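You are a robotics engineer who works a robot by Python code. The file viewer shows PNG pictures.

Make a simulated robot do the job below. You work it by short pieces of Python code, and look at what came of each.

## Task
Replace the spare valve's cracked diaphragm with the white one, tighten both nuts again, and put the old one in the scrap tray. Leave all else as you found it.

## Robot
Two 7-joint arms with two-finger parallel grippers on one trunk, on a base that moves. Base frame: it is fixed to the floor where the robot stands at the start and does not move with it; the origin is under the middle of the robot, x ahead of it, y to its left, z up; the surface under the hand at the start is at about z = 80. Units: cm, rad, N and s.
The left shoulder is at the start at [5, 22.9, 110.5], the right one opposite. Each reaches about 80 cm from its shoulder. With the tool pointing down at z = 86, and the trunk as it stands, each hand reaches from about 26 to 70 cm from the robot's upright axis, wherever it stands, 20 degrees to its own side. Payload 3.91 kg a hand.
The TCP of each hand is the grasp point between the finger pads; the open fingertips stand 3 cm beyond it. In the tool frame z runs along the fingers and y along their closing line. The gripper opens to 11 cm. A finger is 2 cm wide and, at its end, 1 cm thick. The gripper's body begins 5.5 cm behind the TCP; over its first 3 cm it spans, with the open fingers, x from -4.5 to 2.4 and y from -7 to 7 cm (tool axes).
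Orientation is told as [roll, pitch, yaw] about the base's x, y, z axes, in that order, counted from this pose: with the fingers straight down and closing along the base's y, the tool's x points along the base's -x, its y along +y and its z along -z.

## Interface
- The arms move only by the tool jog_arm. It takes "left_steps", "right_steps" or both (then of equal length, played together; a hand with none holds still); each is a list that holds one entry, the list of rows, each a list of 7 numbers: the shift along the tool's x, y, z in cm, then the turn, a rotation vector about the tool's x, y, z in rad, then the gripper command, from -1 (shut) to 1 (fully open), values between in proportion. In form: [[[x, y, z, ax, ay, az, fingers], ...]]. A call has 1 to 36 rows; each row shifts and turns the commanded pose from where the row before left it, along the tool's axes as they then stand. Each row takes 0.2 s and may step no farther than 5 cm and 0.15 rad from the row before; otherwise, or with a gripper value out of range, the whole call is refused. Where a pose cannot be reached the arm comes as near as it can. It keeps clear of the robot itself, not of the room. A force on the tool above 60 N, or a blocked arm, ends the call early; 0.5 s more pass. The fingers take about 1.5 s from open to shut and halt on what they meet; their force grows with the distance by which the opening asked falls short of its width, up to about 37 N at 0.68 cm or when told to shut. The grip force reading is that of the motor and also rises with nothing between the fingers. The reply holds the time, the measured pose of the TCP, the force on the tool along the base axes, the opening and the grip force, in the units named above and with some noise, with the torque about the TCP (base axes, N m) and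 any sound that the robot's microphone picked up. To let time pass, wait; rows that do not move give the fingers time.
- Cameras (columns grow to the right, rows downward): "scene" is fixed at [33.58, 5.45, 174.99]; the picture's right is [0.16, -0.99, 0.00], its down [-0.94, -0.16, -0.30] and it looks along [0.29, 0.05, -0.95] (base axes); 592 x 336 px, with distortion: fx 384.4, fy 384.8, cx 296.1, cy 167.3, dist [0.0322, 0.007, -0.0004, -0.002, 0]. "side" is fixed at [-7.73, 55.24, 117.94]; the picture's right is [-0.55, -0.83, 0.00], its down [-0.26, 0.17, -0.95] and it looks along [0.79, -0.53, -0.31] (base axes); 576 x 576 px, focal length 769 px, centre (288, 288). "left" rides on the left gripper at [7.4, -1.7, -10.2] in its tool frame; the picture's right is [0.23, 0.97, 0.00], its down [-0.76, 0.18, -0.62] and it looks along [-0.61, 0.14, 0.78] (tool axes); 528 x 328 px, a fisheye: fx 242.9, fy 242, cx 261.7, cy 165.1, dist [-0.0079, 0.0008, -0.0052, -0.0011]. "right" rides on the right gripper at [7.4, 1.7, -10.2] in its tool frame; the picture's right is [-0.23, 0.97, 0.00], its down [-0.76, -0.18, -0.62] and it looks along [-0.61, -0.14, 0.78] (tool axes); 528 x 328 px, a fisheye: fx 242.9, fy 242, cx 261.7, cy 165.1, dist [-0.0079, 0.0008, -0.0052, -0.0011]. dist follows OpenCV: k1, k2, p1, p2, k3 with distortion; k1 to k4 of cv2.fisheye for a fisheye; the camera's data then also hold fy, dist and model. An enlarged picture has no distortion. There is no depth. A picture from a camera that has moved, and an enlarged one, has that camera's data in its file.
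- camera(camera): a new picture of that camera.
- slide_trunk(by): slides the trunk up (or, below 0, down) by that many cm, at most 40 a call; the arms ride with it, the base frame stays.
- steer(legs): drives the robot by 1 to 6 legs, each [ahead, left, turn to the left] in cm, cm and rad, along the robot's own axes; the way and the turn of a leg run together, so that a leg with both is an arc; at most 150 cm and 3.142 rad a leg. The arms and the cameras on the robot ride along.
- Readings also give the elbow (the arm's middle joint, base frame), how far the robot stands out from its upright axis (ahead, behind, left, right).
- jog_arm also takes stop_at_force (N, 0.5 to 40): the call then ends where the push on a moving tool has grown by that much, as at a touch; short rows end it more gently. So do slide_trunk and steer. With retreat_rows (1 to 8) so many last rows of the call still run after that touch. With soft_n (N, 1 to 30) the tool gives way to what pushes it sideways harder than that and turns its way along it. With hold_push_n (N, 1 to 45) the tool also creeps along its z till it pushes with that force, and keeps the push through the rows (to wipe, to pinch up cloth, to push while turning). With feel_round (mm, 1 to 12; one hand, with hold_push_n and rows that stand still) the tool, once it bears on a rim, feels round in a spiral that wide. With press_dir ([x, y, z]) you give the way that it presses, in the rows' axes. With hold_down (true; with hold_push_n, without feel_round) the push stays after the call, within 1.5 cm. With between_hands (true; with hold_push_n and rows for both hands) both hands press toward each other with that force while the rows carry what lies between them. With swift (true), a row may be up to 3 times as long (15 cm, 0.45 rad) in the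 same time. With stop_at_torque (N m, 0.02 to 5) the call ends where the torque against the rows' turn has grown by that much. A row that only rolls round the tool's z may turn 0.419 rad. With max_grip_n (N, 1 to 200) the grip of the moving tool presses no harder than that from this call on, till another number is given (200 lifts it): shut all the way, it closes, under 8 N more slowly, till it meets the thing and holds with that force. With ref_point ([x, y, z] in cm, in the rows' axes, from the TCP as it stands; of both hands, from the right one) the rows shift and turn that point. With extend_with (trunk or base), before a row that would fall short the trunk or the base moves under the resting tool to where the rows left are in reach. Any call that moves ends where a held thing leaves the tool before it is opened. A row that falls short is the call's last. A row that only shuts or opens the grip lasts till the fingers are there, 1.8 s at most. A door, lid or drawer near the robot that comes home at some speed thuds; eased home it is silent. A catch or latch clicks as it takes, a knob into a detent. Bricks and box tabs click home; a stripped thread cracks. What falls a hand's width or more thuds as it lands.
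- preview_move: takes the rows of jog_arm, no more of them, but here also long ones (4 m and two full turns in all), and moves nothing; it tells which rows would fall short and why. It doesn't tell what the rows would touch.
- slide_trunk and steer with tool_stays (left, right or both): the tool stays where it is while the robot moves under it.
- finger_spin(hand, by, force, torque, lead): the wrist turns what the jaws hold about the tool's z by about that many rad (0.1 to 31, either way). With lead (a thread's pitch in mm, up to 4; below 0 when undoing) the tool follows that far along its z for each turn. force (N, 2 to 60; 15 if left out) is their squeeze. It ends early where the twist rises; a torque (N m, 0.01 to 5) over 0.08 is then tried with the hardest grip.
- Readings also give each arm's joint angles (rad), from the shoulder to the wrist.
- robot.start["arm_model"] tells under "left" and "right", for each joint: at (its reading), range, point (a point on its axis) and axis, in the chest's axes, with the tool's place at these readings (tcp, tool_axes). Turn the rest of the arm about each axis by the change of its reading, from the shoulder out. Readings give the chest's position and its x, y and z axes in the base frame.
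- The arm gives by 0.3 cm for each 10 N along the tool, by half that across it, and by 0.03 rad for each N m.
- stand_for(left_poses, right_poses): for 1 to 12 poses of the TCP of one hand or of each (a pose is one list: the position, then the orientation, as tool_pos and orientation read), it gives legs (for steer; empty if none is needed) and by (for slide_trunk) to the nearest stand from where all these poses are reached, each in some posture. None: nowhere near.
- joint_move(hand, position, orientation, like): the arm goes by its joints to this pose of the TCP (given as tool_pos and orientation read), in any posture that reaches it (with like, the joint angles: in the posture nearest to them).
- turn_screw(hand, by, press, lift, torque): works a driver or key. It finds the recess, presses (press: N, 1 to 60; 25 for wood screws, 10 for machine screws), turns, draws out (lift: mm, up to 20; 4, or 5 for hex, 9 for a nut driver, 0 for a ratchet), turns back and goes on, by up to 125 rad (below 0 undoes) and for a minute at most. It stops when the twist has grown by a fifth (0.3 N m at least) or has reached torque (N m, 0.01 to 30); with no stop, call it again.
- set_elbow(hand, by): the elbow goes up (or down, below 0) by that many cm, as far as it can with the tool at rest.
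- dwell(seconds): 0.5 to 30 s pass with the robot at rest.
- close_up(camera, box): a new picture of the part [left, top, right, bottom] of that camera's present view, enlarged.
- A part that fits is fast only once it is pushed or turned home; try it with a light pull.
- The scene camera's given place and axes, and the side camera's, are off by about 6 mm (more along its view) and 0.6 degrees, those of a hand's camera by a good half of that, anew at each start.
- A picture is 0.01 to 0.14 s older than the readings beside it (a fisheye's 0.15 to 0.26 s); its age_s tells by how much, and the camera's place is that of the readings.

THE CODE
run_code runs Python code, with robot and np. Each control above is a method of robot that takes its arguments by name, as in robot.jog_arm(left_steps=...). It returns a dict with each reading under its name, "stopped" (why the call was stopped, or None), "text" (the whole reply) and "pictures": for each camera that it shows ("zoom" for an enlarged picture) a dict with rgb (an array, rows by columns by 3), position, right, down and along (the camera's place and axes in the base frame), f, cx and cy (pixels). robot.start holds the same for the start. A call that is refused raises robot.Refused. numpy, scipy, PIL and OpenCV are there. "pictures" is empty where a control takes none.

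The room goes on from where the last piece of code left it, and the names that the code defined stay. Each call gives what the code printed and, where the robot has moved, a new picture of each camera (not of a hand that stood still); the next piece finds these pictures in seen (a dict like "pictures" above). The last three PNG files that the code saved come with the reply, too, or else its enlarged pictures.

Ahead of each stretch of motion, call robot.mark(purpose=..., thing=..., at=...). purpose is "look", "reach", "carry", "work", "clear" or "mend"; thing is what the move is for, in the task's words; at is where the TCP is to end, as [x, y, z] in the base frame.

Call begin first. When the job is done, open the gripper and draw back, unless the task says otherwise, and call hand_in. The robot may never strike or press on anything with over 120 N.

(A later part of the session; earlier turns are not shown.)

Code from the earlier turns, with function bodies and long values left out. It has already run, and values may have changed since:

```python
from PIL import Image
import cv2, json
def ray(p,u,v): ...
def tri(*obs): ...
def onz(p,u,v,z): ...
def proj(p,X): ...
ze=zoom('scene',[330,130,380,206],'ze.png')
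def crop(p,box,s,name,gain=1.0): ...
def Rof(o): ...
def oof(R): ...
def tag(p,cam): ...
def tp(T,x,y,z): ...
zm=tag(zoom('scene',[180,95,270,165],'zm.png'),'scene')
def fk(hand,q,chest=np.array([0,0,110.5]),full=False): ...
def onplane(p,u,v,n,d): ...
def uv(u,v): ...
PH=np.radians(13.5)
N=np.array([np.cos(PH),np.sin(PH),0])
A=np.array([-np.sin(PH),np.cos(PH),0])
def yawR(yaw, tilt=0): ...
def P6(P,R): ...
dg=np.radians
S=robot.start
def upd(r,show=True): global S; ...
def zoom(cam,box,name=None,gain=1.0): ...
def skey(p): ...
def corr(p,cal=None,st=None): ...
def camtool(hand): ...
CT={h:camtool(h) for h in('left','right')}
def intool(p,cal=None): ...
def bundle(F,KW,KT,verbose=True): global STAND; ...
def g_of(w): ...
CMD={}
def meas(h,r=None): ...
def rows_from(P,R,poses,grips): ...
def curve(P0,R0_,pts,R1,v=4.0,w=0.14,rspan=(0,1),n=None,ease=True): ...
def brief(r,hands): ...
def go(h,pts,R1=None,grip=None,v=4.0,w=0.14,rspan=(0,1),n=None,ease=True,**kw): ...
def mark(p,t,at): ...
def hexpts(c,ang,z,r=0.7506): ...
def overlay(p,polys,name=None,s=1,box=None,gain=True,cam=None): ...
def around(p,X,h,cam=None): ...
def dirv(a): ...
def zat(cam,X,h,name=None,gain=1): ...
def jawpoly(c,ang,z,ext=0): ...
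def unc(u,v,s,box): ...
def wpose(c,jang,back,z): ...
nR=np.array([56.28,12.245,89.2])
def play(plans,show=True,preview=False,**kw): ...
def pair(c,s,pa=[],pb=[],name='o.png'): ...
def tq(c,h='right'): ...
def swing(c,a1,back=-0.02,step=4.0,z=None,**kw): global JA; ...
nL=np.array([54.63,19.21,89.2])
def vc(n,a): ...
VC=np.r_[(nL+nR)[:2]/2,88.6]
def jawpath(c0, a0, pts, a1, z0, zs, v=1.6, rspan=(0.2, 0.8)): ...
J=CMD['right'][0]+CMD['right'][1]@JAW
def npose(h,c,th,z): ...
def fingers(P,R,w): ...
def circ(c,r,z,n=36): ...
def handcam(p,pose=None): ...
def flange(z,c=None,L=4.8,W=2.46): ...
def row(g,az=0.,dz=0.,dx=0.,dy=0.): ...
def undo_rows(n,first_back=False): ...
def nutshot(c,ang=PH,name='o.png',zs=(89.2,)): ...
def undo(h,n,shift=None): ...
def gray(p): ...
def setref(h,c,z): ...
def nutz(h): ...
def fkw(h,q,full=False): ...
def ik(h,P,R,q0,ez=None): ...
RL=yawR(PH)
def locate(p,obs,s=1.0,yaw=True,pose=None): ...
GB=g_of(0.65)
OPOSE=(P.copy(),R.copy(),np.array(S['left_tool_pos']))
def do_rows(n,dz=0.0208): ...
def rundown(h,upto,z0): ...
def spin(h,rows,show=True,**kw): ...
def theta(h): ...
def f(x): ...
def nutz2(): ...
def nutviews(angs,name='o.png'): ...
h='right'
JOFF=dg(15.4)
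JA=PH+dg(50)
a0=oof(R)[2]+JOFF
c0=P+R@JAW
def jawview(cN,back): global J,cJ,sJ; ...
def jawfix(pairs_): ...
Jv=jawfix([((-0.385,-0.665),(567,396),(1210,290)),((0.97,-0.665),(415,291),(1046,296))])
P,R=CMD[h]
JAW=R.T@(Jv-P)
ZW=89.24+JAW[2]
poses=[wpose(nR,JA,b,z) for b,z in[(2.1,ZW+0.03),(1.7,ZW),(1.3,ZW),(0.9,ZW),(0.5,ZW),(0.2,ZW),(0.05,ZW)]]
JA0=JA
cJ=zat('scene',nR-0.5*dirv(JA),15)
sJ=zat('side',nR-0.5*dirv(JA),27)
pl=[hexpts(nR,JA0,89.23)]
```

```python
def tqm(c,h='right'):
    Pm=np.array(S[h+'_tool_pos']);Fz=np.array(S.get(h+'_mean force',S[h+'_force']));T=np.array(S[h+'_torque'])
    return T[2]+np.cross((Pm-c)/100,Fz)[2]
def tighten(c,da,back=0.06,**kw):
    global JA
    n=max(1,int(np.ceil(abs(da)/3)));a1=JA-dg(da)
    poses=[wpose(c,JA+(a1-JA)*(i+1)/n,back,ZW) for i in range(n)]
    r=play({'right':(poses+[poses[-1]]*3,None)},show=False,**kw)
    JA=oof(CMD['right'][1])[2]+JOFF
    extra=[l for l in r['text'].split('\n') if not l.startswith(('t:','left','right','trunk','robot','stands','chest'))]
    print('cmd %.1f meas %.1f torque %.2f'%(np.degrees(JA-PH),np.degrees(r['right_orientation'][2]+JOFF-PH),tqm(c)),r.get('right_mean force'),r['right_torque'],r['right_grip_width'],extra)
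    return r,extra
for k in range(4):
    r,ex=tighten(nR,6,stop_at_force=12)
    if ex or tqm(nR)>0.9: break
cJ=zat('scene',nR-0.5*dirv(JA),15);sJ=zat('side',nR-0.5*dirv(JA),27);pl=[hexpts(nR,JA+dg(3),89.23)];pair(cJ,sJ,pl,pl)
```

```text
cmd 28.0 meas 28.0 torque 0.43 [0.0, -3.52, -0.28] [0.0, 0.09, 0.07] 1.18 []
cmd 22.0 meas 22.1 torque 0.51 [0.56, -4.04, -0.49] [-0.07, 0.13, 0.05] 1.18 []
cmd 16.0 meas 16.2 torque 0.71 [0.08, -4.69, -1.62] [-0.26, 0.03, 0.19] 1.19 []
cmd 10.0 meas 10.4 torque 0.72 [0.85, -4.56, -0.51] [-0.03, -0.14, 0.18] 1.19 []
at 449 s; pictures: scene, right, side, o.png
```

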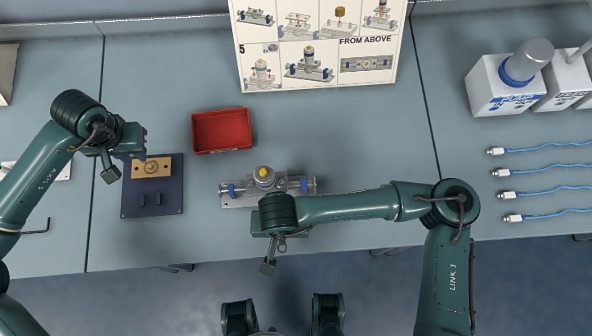

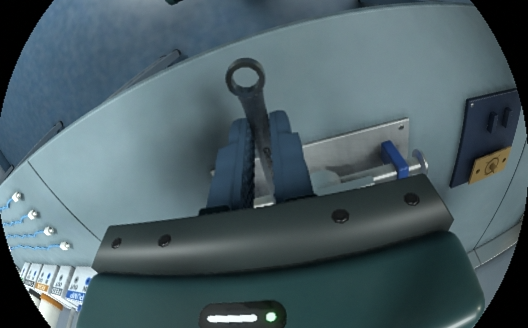

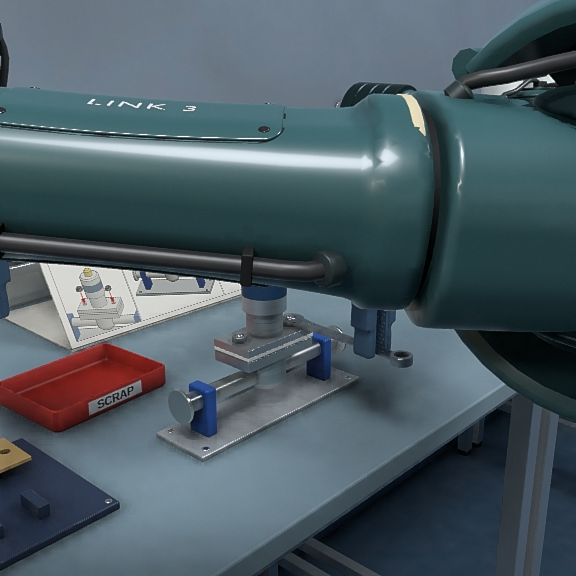

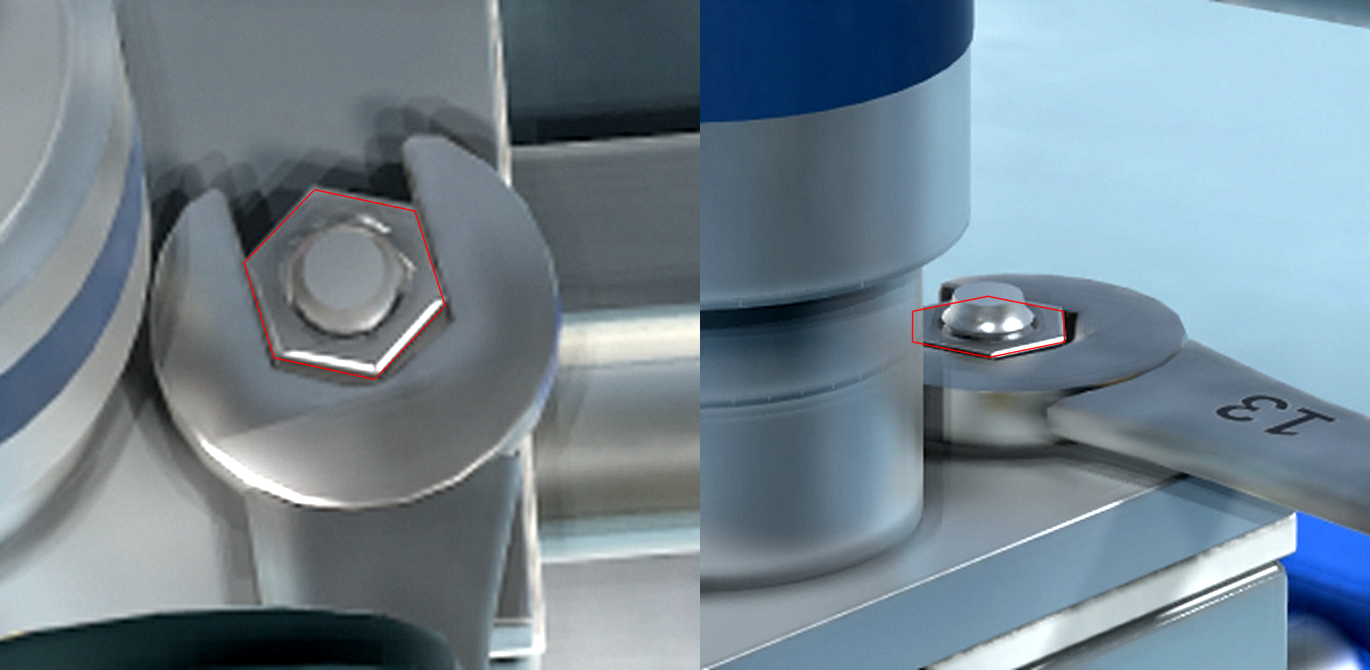

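```python
for k in range(3):
    r,ex=tighten(nR,8,stop_at_force=12)
    if ex or tqm(nR)>1.15: break
cJ=zat('scene',nR-0.8*dirv(JA),17);sJ=zat('side',nR-0.5*dirv(JA),27);pl=[hexpts(nR,JA+dg(5),89.22)];pair(cJ,sJ,pl,pl)
```

```text
cmd 2.0 meas 2.5 torque 0.90 [-0.09, -5.65, 0.21] [-0.28, 0.02, 0.25] 1.19 []
cmd -6.0 meas -5.4 torque 1.11 [-1.76, -7.05, 0.7] [-0.16, -0.13, 0.28] 1.19 []
cmd -14.0 meas -13.1 torque 1.26 [-2.41, -7.9, -1.4] [-0.11, -0.07, 0.31] 1.19 []
at 454 s; pictures: scene, right, side, o.png
```

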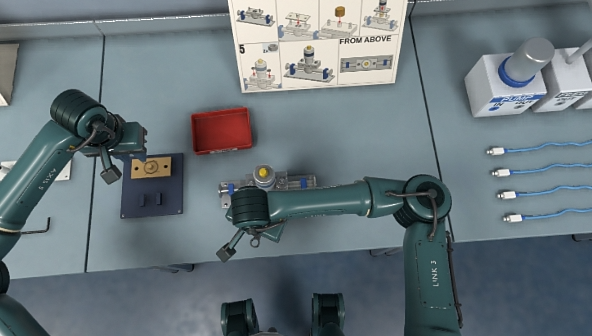

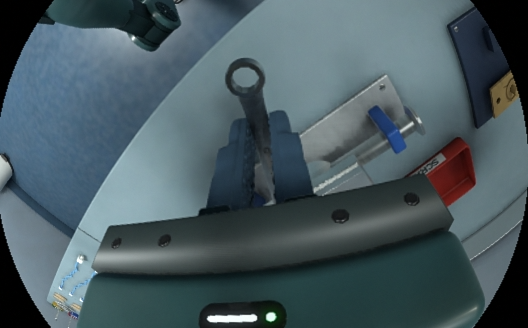

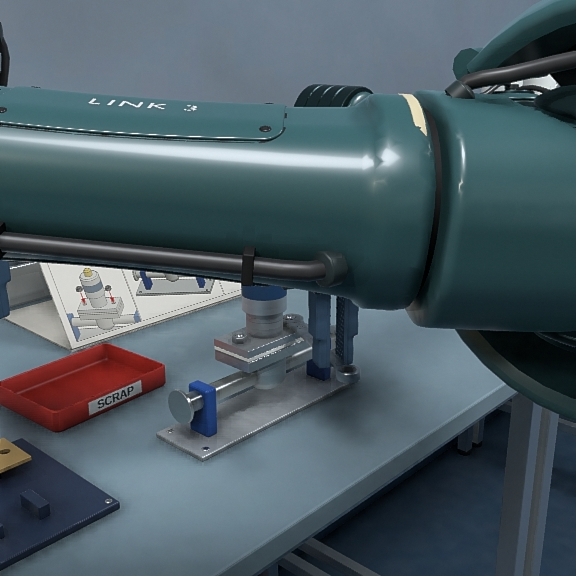

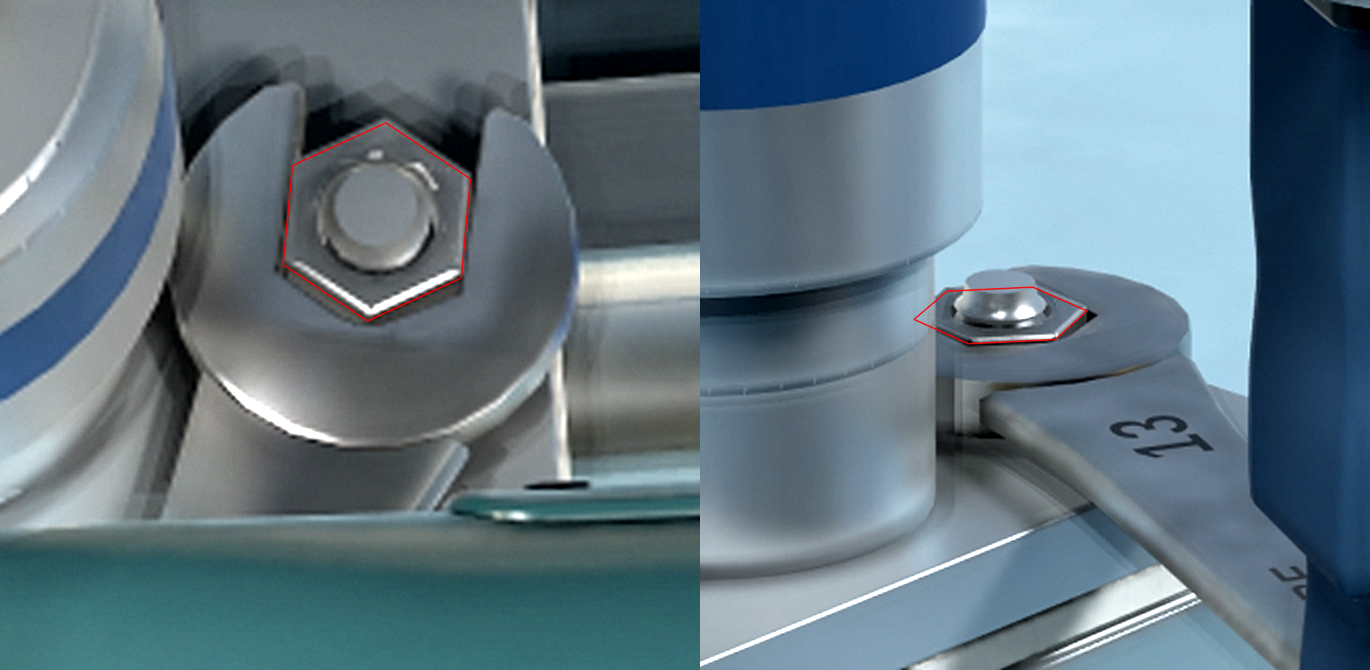

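```python
mark('clear','right nut',CMD['right'][0]+[0,0,1])
r,ex=tighten(nR,-5,back=0.1)
P,R=CMD['right'];c0=P+R@JAW;a0=JA
JA=PH-dg(10.3)
pre=[(P+[0,0,0.45],R),(P+[0,0,0.95],R)]
poses=pre+jawpath(c0,a0,[c0-2.2*N-0.2*A,vc(-4.6,-2),vc(-4.6,2.5),nL-3.6*dirv(JA),nL-2.3*dirv(JA)],JA,P[2]+0.95,[ZW+.95,ZW+.8,ZW+.5,ZW+.25,ZW+.15],v=2.0)
for Pq,Rq in poses: c=Pq+Rq@JAW-VC;print(round(c@N,1),round(c@A,1),round(c[2],2))
if abs(tqm(nR))<0.25:
    mark('carry','wrench to the left nut',poses[-1][0])
    r=play({'right':(poses+[poses[-1]],None)})
    jawview(nL,1.2)
```

```text
cmd -9.0 meas -9.0 torque 0.02 [-0.53, 0.51, -0.97] [0.01, 0.06, 0.07] 1.18 []
-0.1 -3.6 1.09
-0.1 -3.6 1.59
-1.0 -3.6 1.59
-2.8 -3.2 1.55
-4.2 -2.0 1.45
-4.6 -0.2 1.32
-4.5 1.6 1.19
-4.0 3.4 1.01
-2.9 4.0 0.85
-2.3 4.0 0.79
t 456.9 stopped None
 right pos [41.07 21.26 91.91] ori(deg) [ -0.17  -0.34 -12.38] F [0.4, -0.1, -0.9] T [-0.02, 0.06, -0.02] w 1.18 gf 36.7 | cmd err [-0.05  0.07 -0.18]
at 457 s; pictures: scene, right, side, o.png
```

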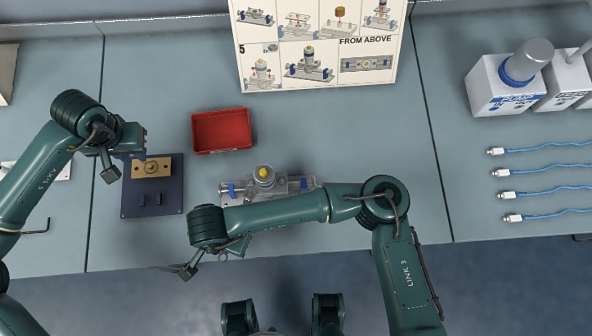

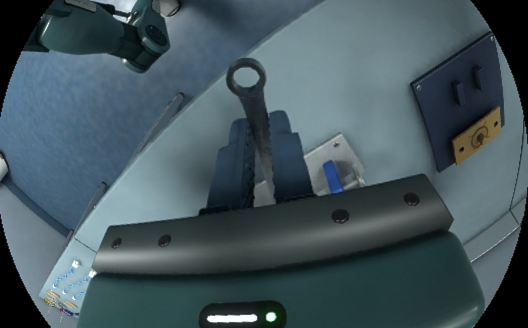

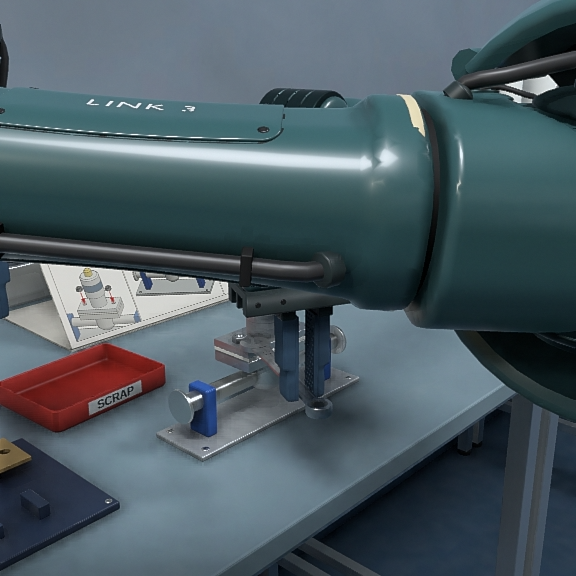

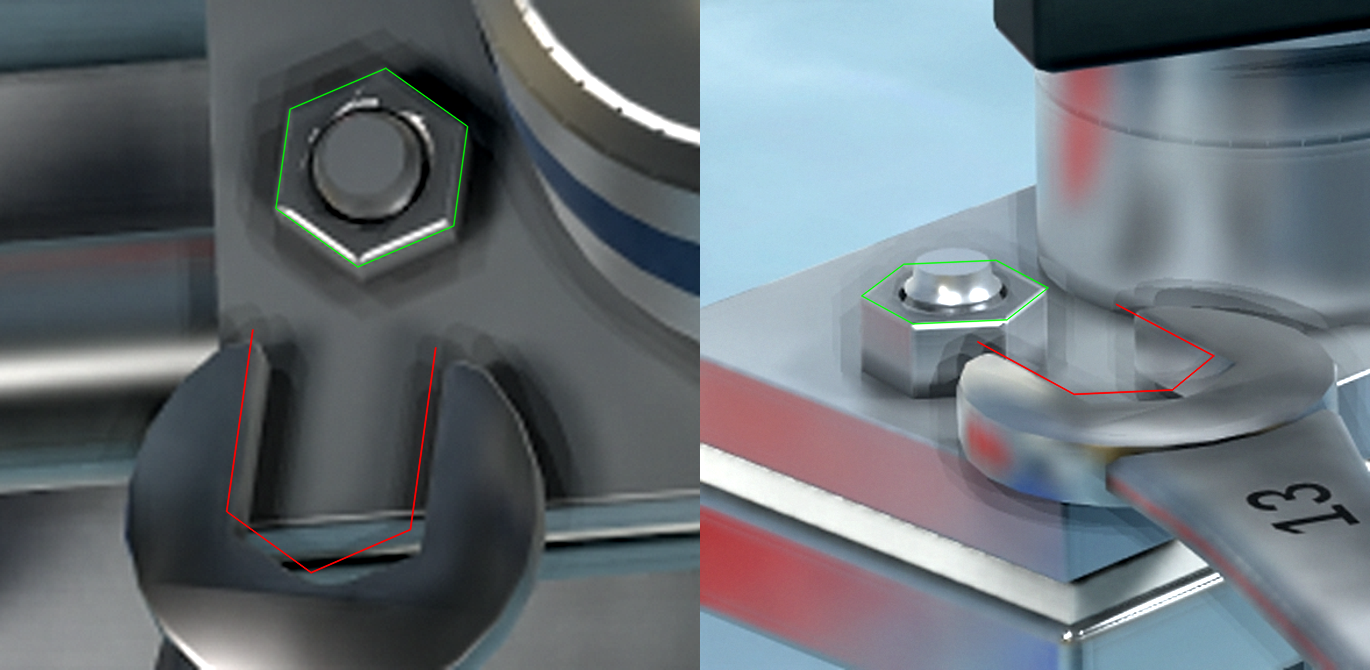

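```python
Jv=jawfix([((-0.385,-0.665),(420,551),(1232,367)),((0.97,-0.665),(446,365),(1137,316))])
Jv=Jv+0.02*dirv(JA+np.pi/2)
P,R=CMD[h];JAW=R.T@(Jv-P);print(JAW,Jv)
ZW=89.24+JAW[2]
poses=[wpose(nL,JA,b,z) for b,z in[(2.1,ZW+0.03),(1.7,ZW),(1.3,ZW),(0.9,ZW),(0.5,ZW),(0.2,ZW),(0.06,ZW)]]
mark('work','left nut: set the wrench on',poses[-1][0])
r=play({h:(poses,None)},stop_at_force=7)
cJ=zat('scene',nL-0.5*dirv(JA),15);sJ=zat('side',nL-0.5*dirv(JA),27);pair(cJ,sJ)
```

```text
[-0.13 -0.09 -0.07] [0. 0.]
[-0.11 -0.11 -0.08] [0.02 0.02]
[-11.3    0.21   2.78] [52.21 19.   89.31]
t 458.8 stopped None
 right pos [43.19 21.6  91.88] ori(deg) [ -0.29   0.   -12.43] F [-5.7, 0.5, -1.3] T [0.02, 0.19, -0.05] w 1.18 gf 37.1 | cmd err [-0.29  0.21 -0.14]
at 459 s; pictures: scene, right, side, o.png
```

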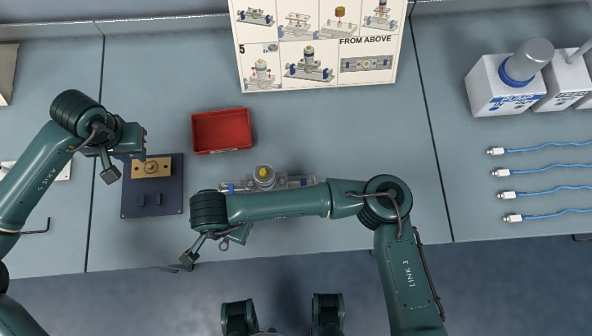

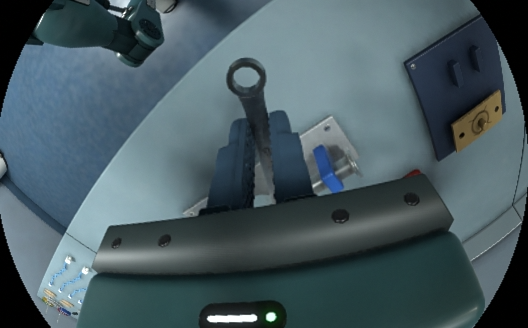

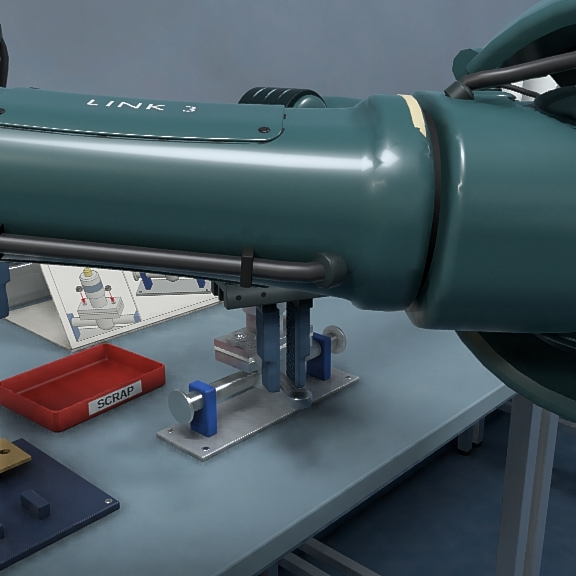

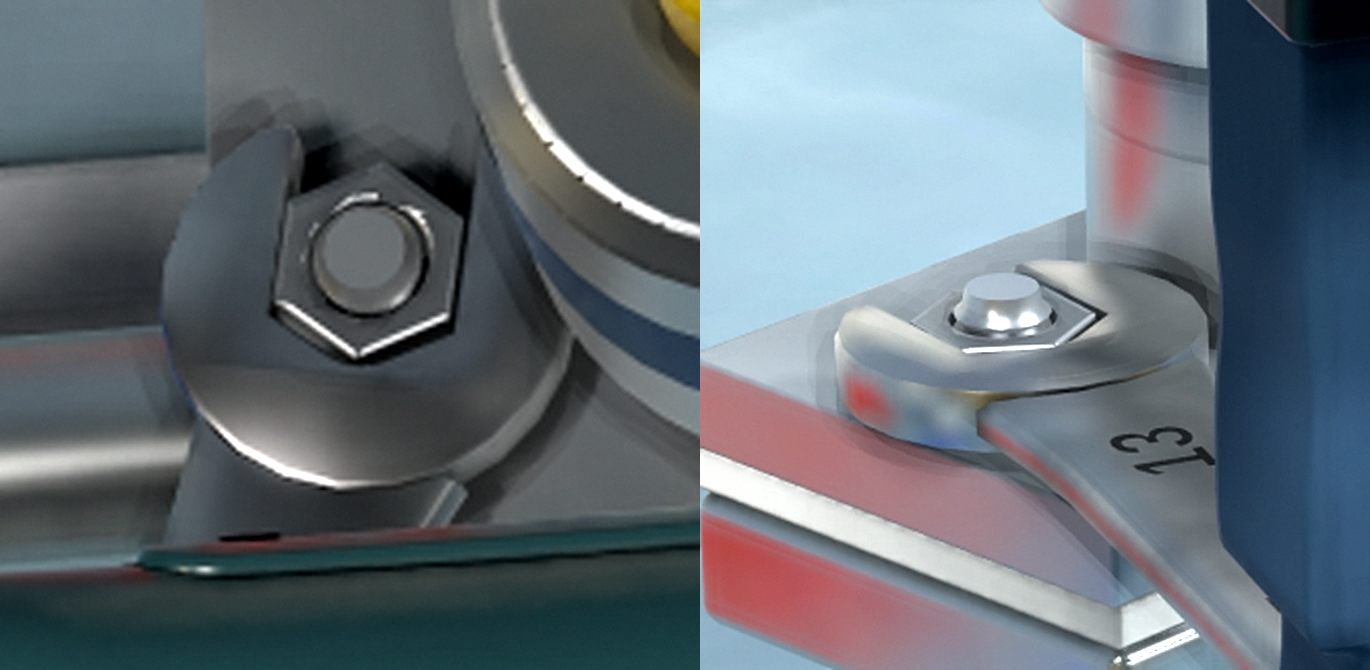

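```python
poses=[wpose(nL,JA-dg(4*k),0.12,ZW) for k in range(1,17)]
Pl,Rl=CMD['left']
def gap(Pq,Rq,Pl,Rl):
    cam=Pq+Rq@CT['right']['position']
    pts=[Pl+Rl@np.array([x,y,z]) for x in(-2.4,0,2.4) for y in(-5.7,-3,0) for z in(-5.5,-8,-10)]+[Pl+Rl@CT['left']['position']]
    return min(np.linalg.norm(cam-p) for p in pts)
Pl2=Pl+7*A+[0,0,1]
for Pq,Rq in poses[5::2]: print(round(np.degrees(oof(Rq)[2]+JOFF-PH)),Pq,round(gap(Pq,Rq,Pl,Rl),1),round(gap(Pq,Rq,Pl2,Rl),1))
play({'right':(poses,None),'left':(curve(Pl,Rl,[Pl2],Rl,v=1.5),None)},preview=True)
```

```text
-34 [45.28 25.76 92.02] 13.3 17.5
-42 [46.28 27.   92.02] 11.2 14.9
-50 [47.44 28.08 92.02] 9.3 12.4
-58 [48.75 29.   92.02] 7.4 10.1
-66 [50.17 29.72 92.02] 5.0 8.2
-74 [51.67 30.24 92.02] 3.0 7.2
16 rows: every row is in reach
at 459 s; pictures: scene, side
```

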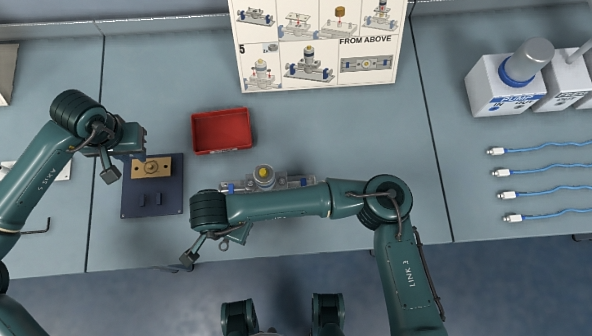

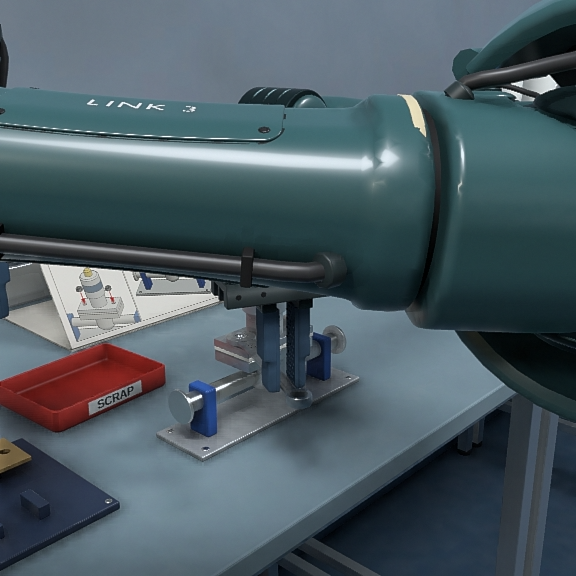

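```python
Pl2=Pl+9*A+[0,0,1.5]
mark('work','tighten the left nut',poses[-1][0])
pr=[wpose(nL,JA-dg(3*k),0.12,ZW) for k in range(1,9)]
r=play({'right':(pr+[pr[-1]]*3,None),'left':(curve(Pl,Rl,[Pl2],Rl,v=1.4),None)});JA=oof(CMD['right'][1])[2]+JOFF
print(np.degrees(JA-PH),tqm(nL))
if not r['stopped'] and tqm(nL)<0.8:
    for da in(18,10,6,5):
        r,ex=tighten(nL,da,back=0.12,stop_at_force=12)
        if ex or tqm(nL)>1.2: break
sJ=zat('side',nL,27);overlay(sJ,[hexpts(nL,JA+dg(5),89.21)],'o.png',s=1.2)
```

```text
t 461.1 stopped None
 right pos [45.11 25.75 91.86] ori(deg) [  0.11  -0.06 -36.15] F [-4.3, -1.0, -2.0] T [-0.02, 0.26, 0.07] w 1.18 gf 37.0 | cmd err [-0.17 -0.01 -0.16]
 left pos [ 52.34  52.19 100.59] ori(deg) [-0.17  0.06 13.75] F [0.1, 0.2, 0.0] T [0.02, -0.01, 0.03] w 2.44 gf 0.0 | cmd err [-0.06 -0.06  0.09]
-34.300000000000004 0.380094
cmd -52.3 meas -52.0 torque 0.77 [-5.38, -1.96, -1.99] [-0.07, 0.24, 0.14] 1.19 []
cmd -62.3 meas -61.6 torque 1.01 [-6.51, -2.87, -0.49] [0.03, 0.22, 0.19] 1.19 []
cmd -68.3 meas -67.7 torque 1.10 [-7.26, -2.59, -0.8] [-0.11, 0.07, 0.21] 1.19 []
cmd -73.3 meas -72.7 torque 1.30 [-7.19, -3.7, -2.4] [0.0, 0.18, 0.37] 1.19 []
at 468 s; pictures: scene, right, left, side, o.png
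```

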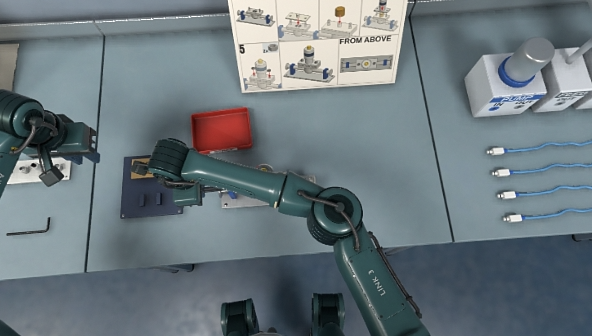

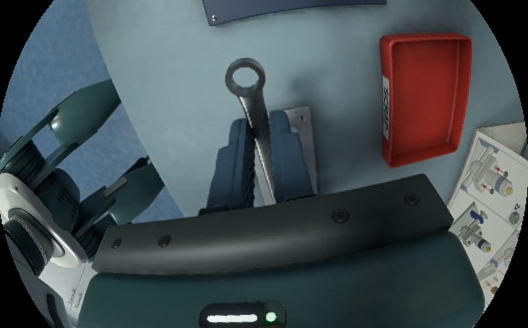

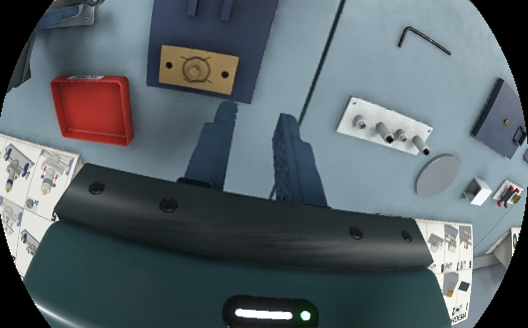

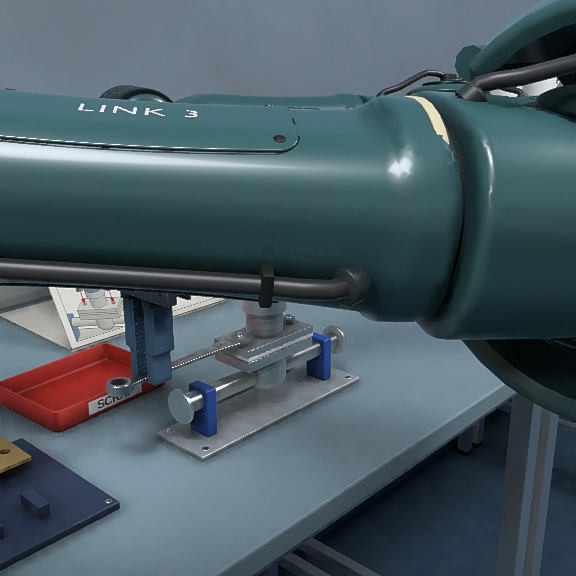

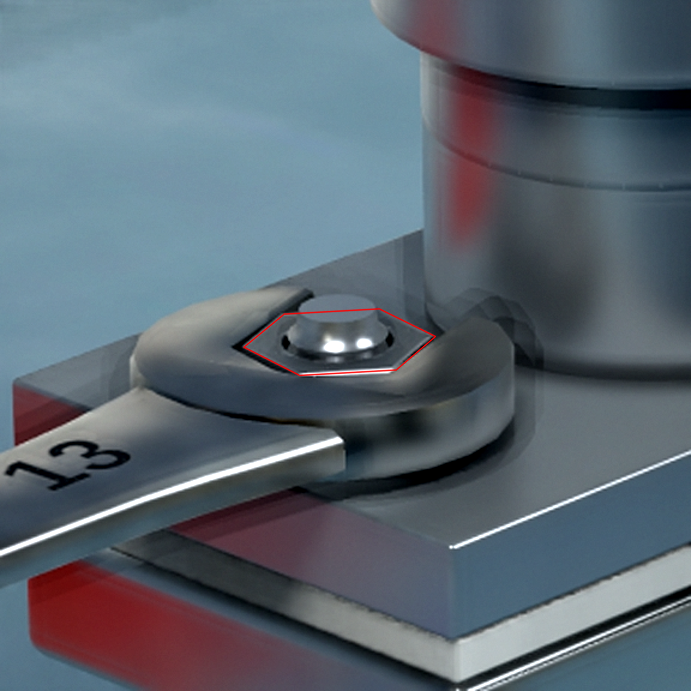

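```python
mark('clear','left nut',CMD['right'][0]-2*dirv(JA))
r,ex=tighten(nL,-4.5,back=0.15)
P,R=CMD['right'];a0=JA
pre=[wpose(nL,JA,b,ZW+dz) for b,dz in[(0.7,0.03),(1.6,0.1)]]
c1=pre[-1][0]+pre[-1][1]@JAW
Pe=np.array([60.95,-5.42,83.1]);Re=yawR(dg(13.5));ce=Pe+Re@JAW;ae=oof(Re)[2]+JOFF
Rs=yawR(a0-JOFF)
cv=curve(np.r_[c1[:2],ZW+0.1],Rs,[np.r_[p[:2],z] for p,z in zip([c1-1.8*dirv(JA),vc(-6.5,4.5),vc(-6.5,-7),vc(0,-17),ce,ce],[ZW+0.6,ZW+1.2,ZW+1.5,ZW+0.5,ZW-3,Pe[2]+0.8])],Re,v=3.3,w=0.14,rspan=(0.04,0.72))
pr=list(pre)
for C,Rq in cv: Pq=C-Rq@JAW;Pq[2]=C[2];pr.append((Pq,Rq))
Po_=np.r_[OPOSE[0][:2],87.4]
Pl,Rl=CMD['left'];pl=[(Pl,Rl)]*9+curve(Pl,Rl,[Po_+[0,0,7],Po_],RL,v=2.2)
for (Pq,Rq),(Pl_,Rl_) in zip(pr,pl+[pl[-1]]*20): c=Pq+Rq@JAW-VC;print(round(c@N,1),round(c@A,1),round(c[2],2),Pq,round(gap(Pq,Rq,Pl_,Rl_),1))
print(max(np.linalg.norm(b[0]-a[0]) for a,b in zip(pr,pr[1:])))
play({'right':(pr,None),'left':(pl,None)},preview=True)
```

```text
cmd -68.8 meas -69.0 torque 0.05 [-2.01, 1.38, 0.08] [0.0, 0.02, -0.11] 1.18 []
-0.2 4.2 0.67 [50.3  30.38 92.05] 9.2
-0.6 5.1 0.74 [49.79 31.12 92.12] 8.7
-1.6 6.0 1.17 [48.51 31.81 92.55] 8.4
-4.3 5.4 1.59 [44.8  29.99 92.97] 12.4
-5.9 3.2 1.81 [42.48 26.67 93.19] 17.2
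-6.4 0.4 1.94 [41.43 22.93 93.32] 21.6
-6.5 -2.4 2.01 [41.01 19.11 93.39] 25.8
-6.1 -5.2 2.02 [41.13 15.27 93.39] 29.9
-5.3 -7.8 1.94 [41.79 11.5  93.31] 33.8
-4.2 -10.4 1.78 [42.97  7.87 93.16] 37.1
-2.7 -12.8 1.55 [44.62  4.44 92.93] 39.7
-0.9 -14.9 1.2 [46.72  1.29 92.58] 42.1
1.1 -16.7 0.71 [49.22 -1.5  92.08] 44.2
3.4 -18.2 0.09 [52.07 -3.89 91.47] 46.0
6.2 -19.4 -0.71 [55.06 -4.58 90.67] 45.6
8.8 -20.5 -1.97 [57.91 -4.99 89.41] 45.2
10.9 -21.3 -4.16 [60.1  -5.3  87.21] 45.1
11.6 -21.6 -6.38 [60.87 -5.41 85.  ] 45.2
11.7 -21.6 -7.48 [60.95 -5.42 83.9 ] 45.2
4.159627482808835
19 rows: every row is in reach
at 469 s; pictures: scene, right, side
```

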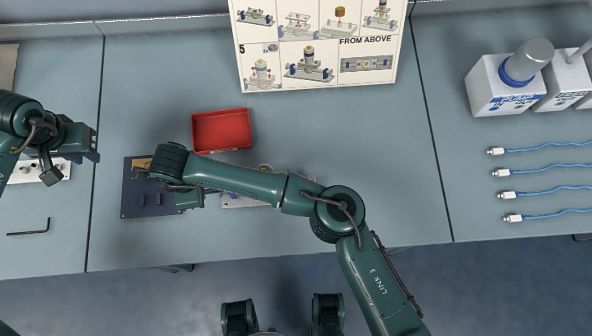

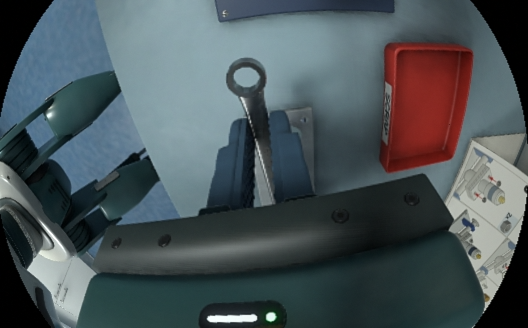

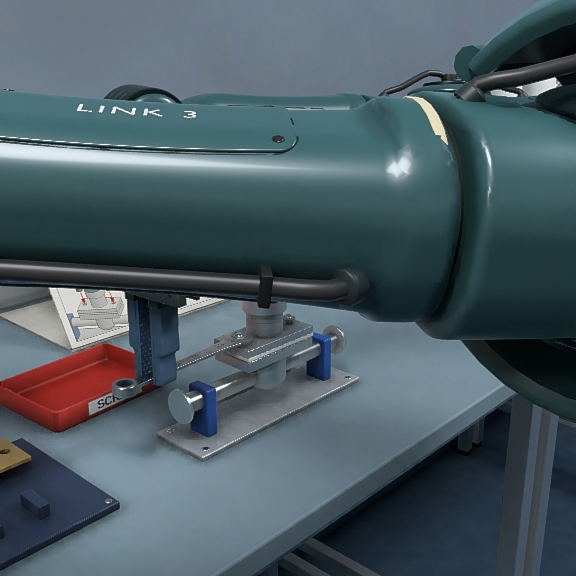

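```python
mark('carry','wrench back to its place',Pe)
r=play({'right':(pr,None),'left':(pl,None)})
r=play({'right':([(Pe+[0,0,d],Re) for d in(0.5,0.3,0.15,0.0,-0.15,-0.3)],None)},stop_at_force=2.5)
l30=zoom('left',[170,50,350,200])
overlay(l30,[circ(OPOSE[0],0.5,83.3),flange(82.14,OPOSE[0])],'o.png',s=1.3,cam=handcam(l30))
```

```text
t 472.9 stopped None
 right pos [60.9  -5.34 84.  ] ori(deg) [-0.29 -0.52 13.69] F [0.9, -0.7, -0.6] T [-0.01, 0.06, 0.01] w 1.18 gf 36.5 | cmd err [-0.05  0.08  0.1 ]
 left pos [56.58 45.67 87.3 ] ori(deg) [-0.17  0.06 13.75] F [-0.9, 0.1, -0.6] T [0.02, -0.02, -0.01] w 2.44 gf 0.0 | cmd err [ 0.05 -0.08 -0.1 ]
t 474.6 stopped stopped in row 6 (right hand): the force on the tool changed by as much as was asked; the commanded pose now lies on the row's line, as far along as the tool got
 right pos [60.93 -5.27 83.04] ori(deg) [-0.29 -0.52 13.69] F [0.2, -0.3, 0.1] T [-0.01, 0.05, 0.03] w 1.18 gf 36.9 | cmd err [-0.02  0.15  0.05]
at 475 s; pictures: scene, right, left, side, o.png
```

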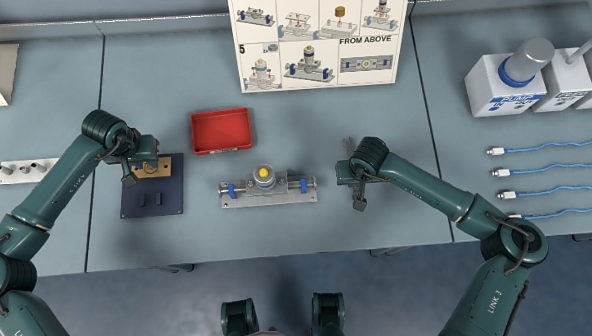

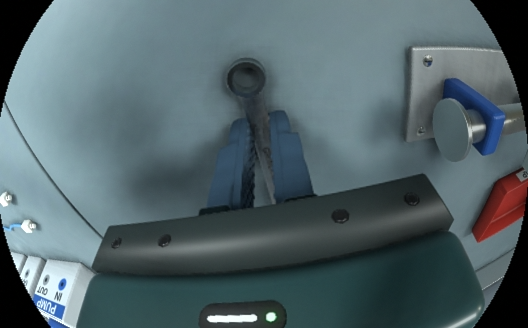

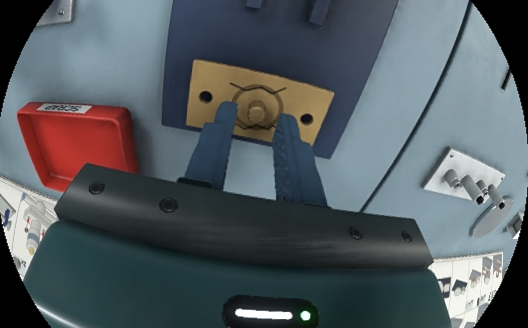

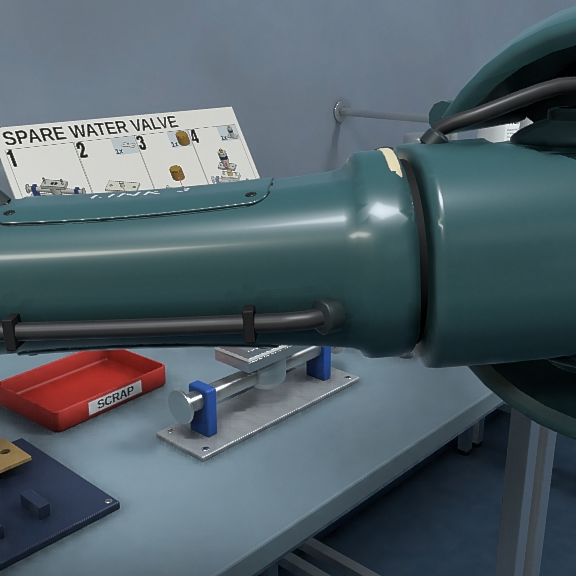

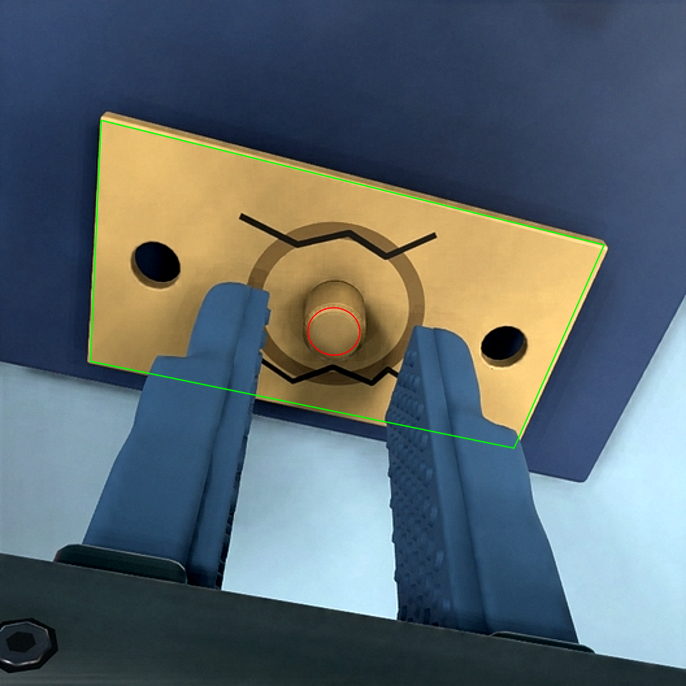

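```python
P,R=CMD['right']
Pback=np.array([50.0,-12.0,100.0])
mark('clear','wrench',Pback)
play({'right':([(P,R)],g_of(3.0))},show=False)
pr=curve(P,R,[P+[0,0,9],Pback],R,v=3.2)
Pl,Rl=CMD['left'];Pg=np.r_[Pl[:2],85.55]
pl=curve(Pl,Rl,[Pg],Rl,v=0.7)
mark('reach','cracked diaphragm (right hand draws back)',Pg)
r=play({'right':(pr,[g_of(3.0)]*3+[1.0]*(len(pr)-3)),'left':(pl,None)})
r=play({'left':([(Pg,Rl)]*3,GB)})
c=corr(zm);tc=[onz(c,u,v,82.6) for u,v in [(134,93),(402,58),(423,238),(146,276)]];TC=np.mean(tc,0);print(tc,TC)
ty=dg(17.3);Pt=np.r_[(TC-1.2*dirv(ty))[:2],84.7];Rt=yawR(ty)
poses=curve(Pg,Rl,[Pg+[0,0,4],Pt+[-1,3,5.5],Pt+[0,0,3],Pt],Rt,v=3.0)
for Pq,Rq in poses: print(Pq)
play({'left':(poses+[(Pt-[0,0,1],Rt)],None)},preview=True)
```

```text
t 477.4 stopped None
 right pos [ 50.05 -11.86  99.86] ori(deg) [-0.23 -0.34 13.69] F [-0.5, -1.1, -0.6] T [-0.01, -0.01, -0.05] w 10.93 gf 0.2 | cmd err [ 0.05  0.14 -0.14]
 left pos [56.48 45.75 85.52] ori(deg) [-0.17  0.06 13.75] F [1.3, -0.9, -0.5] T [0.0, -0.01, 0.01] w 2.44 gf 0.2 | cmd err [-0.05  0.   -0.03]
t 478.7 stopped None
 left pos [56.48 45.75 85.53] ori(deg) [-0.17  0.06 13.75] F [-0.7, 0.4, -0.3] T [-0.04, 0.01, 0.0] w 1.1 gf 19.6 | cmd err [-0.05  0.   -0.02]
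[array([72.18, 39.14, 82.6 ]), array([76.55, 25.08, 82.6 ]), array([66.31, 21.92, 82.6 ]), array([61.91, 35.99, 82.6 ])] [69.24 30.53 82.6 ]
[56.72 45.52 86.95]
[58.09 43.89 88.81]
[59.87 41.77 89.59]
[61.72 39.57 89.87]
[63.56 37.35 89.94]
[65.35 35.09 89.88]
[67.02 32.77 89.49]
[67.9  30.77 87.78]
[68.08 30.22 85.71]
[68.09 30.18 84.7 ]
11 rows: every row is in reach
at 479 s; pictures: scene, right, left, side
```

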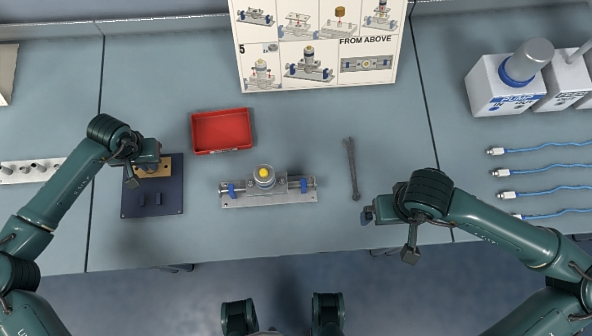

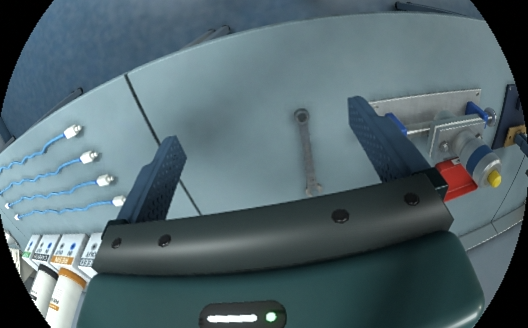

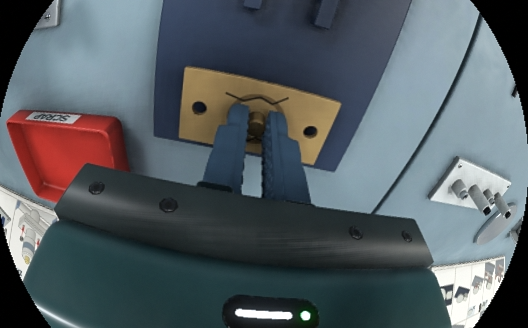

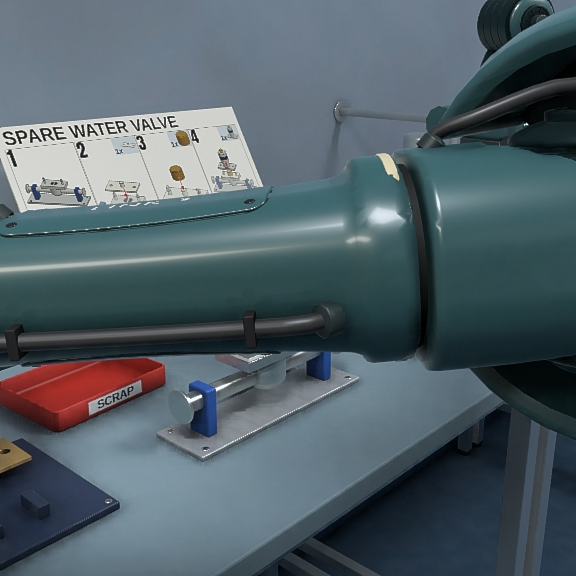

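```python
mark('carry','cracked diaphragm into the scrap tray',Pt-[0,0,0.7])
r=play({'left':(poses,None)},stop_at_force=None) if False else play({'left':(poses,None)})
r=play({'left':([(Pt-[0,0,d],Rt) for d in(0.25,0.45,0.6,0.75,0.9,1.05,1.2)],None)},stop_at_force=3)
```

```text
t 481.2 stopped None
 left pos [68.19 30.13 84.78] ori(deg) [-0.4   0.17 17.48] F [0.5, -0.5, -0.8] T [-0.02, -0.02, 0.0] w 1.1 gf 19.6 | cmd err [ 0.1  -0.05  0.08]
t 483.1 stopped stopped in row 7 (left hand): the force on the tool changed by as much as was asked; the commanded pose now lies on the row's line, as far along as the tool got
 left pos [68.18 30.1  84.01] ori(deg) [-0.34  0.17 17.36] F [0.7, -0.8, 0.5] T [0.04, -0.02, -0.01] w 1.1 gf 19.8 | cmd err [ 0.09 -0.08  0.04]
at 483 s; pictures: scene, left, side
```

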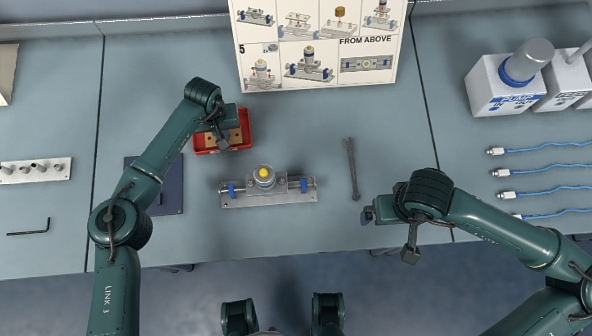

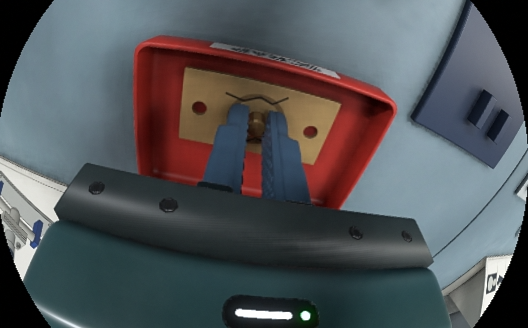

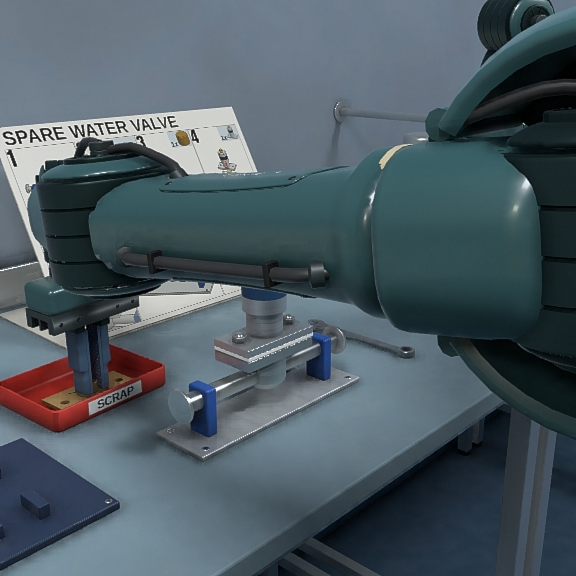

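```python
P,R=CMD['left'];Pb=np.array([46.0,38.0,103.0])
mark('clear','cracked diaphragm',Pb)
play({'left':([(P,R)],g_of(3.0))},show=False)
pl=curve(P,R,[P+[0,0,10],Pb],R,v=3.5)
r=play({'left':(pl+[pl[-1]],[g_of(3.0)]*3+[1.0]*(len(pl)-2))})
nutviews((-68,-68),'n.png')
f1=zoom('side',[190,240,340,390]);f2=zoom('scene',[170,90,390,220])
Image.fromarray(np.hstack([f1['rgb'],cv2.resize(f2['rgb'],(1018,576))])).save('f.png')
f3=zoom('scene',[330,130,380,206]);print(cv2.phaseCorrelate(gray(ze)[10:325,230:340],gray(f3)[10:325,230:340]))
f4=zoom('scene',[180,95,270,165]);print(cv2.phaseCorrelate(gray(zm)[40:130,110:440],gray(f4)[40:130,110:440]))
```

```text
t 486.2 stopped None
 left pos [ 45.97  37.89 102.94] ori(deg) [-0.11  0.06 17.42] F [0.1, -0.4, -0.3] T [0.0, 0.06, -0.02] w 11.0 gf 0.1 | cmd err [-0.03 -0.11 -0.06]
((-0.8318915999024128, -0.2848489486138419), 0.5599772302309672)
((0.05499248813890745, -0.027557226669891577), 0.9379835995332695)
at 486 s; pictures: scene, left, side, n.png, f.png
```

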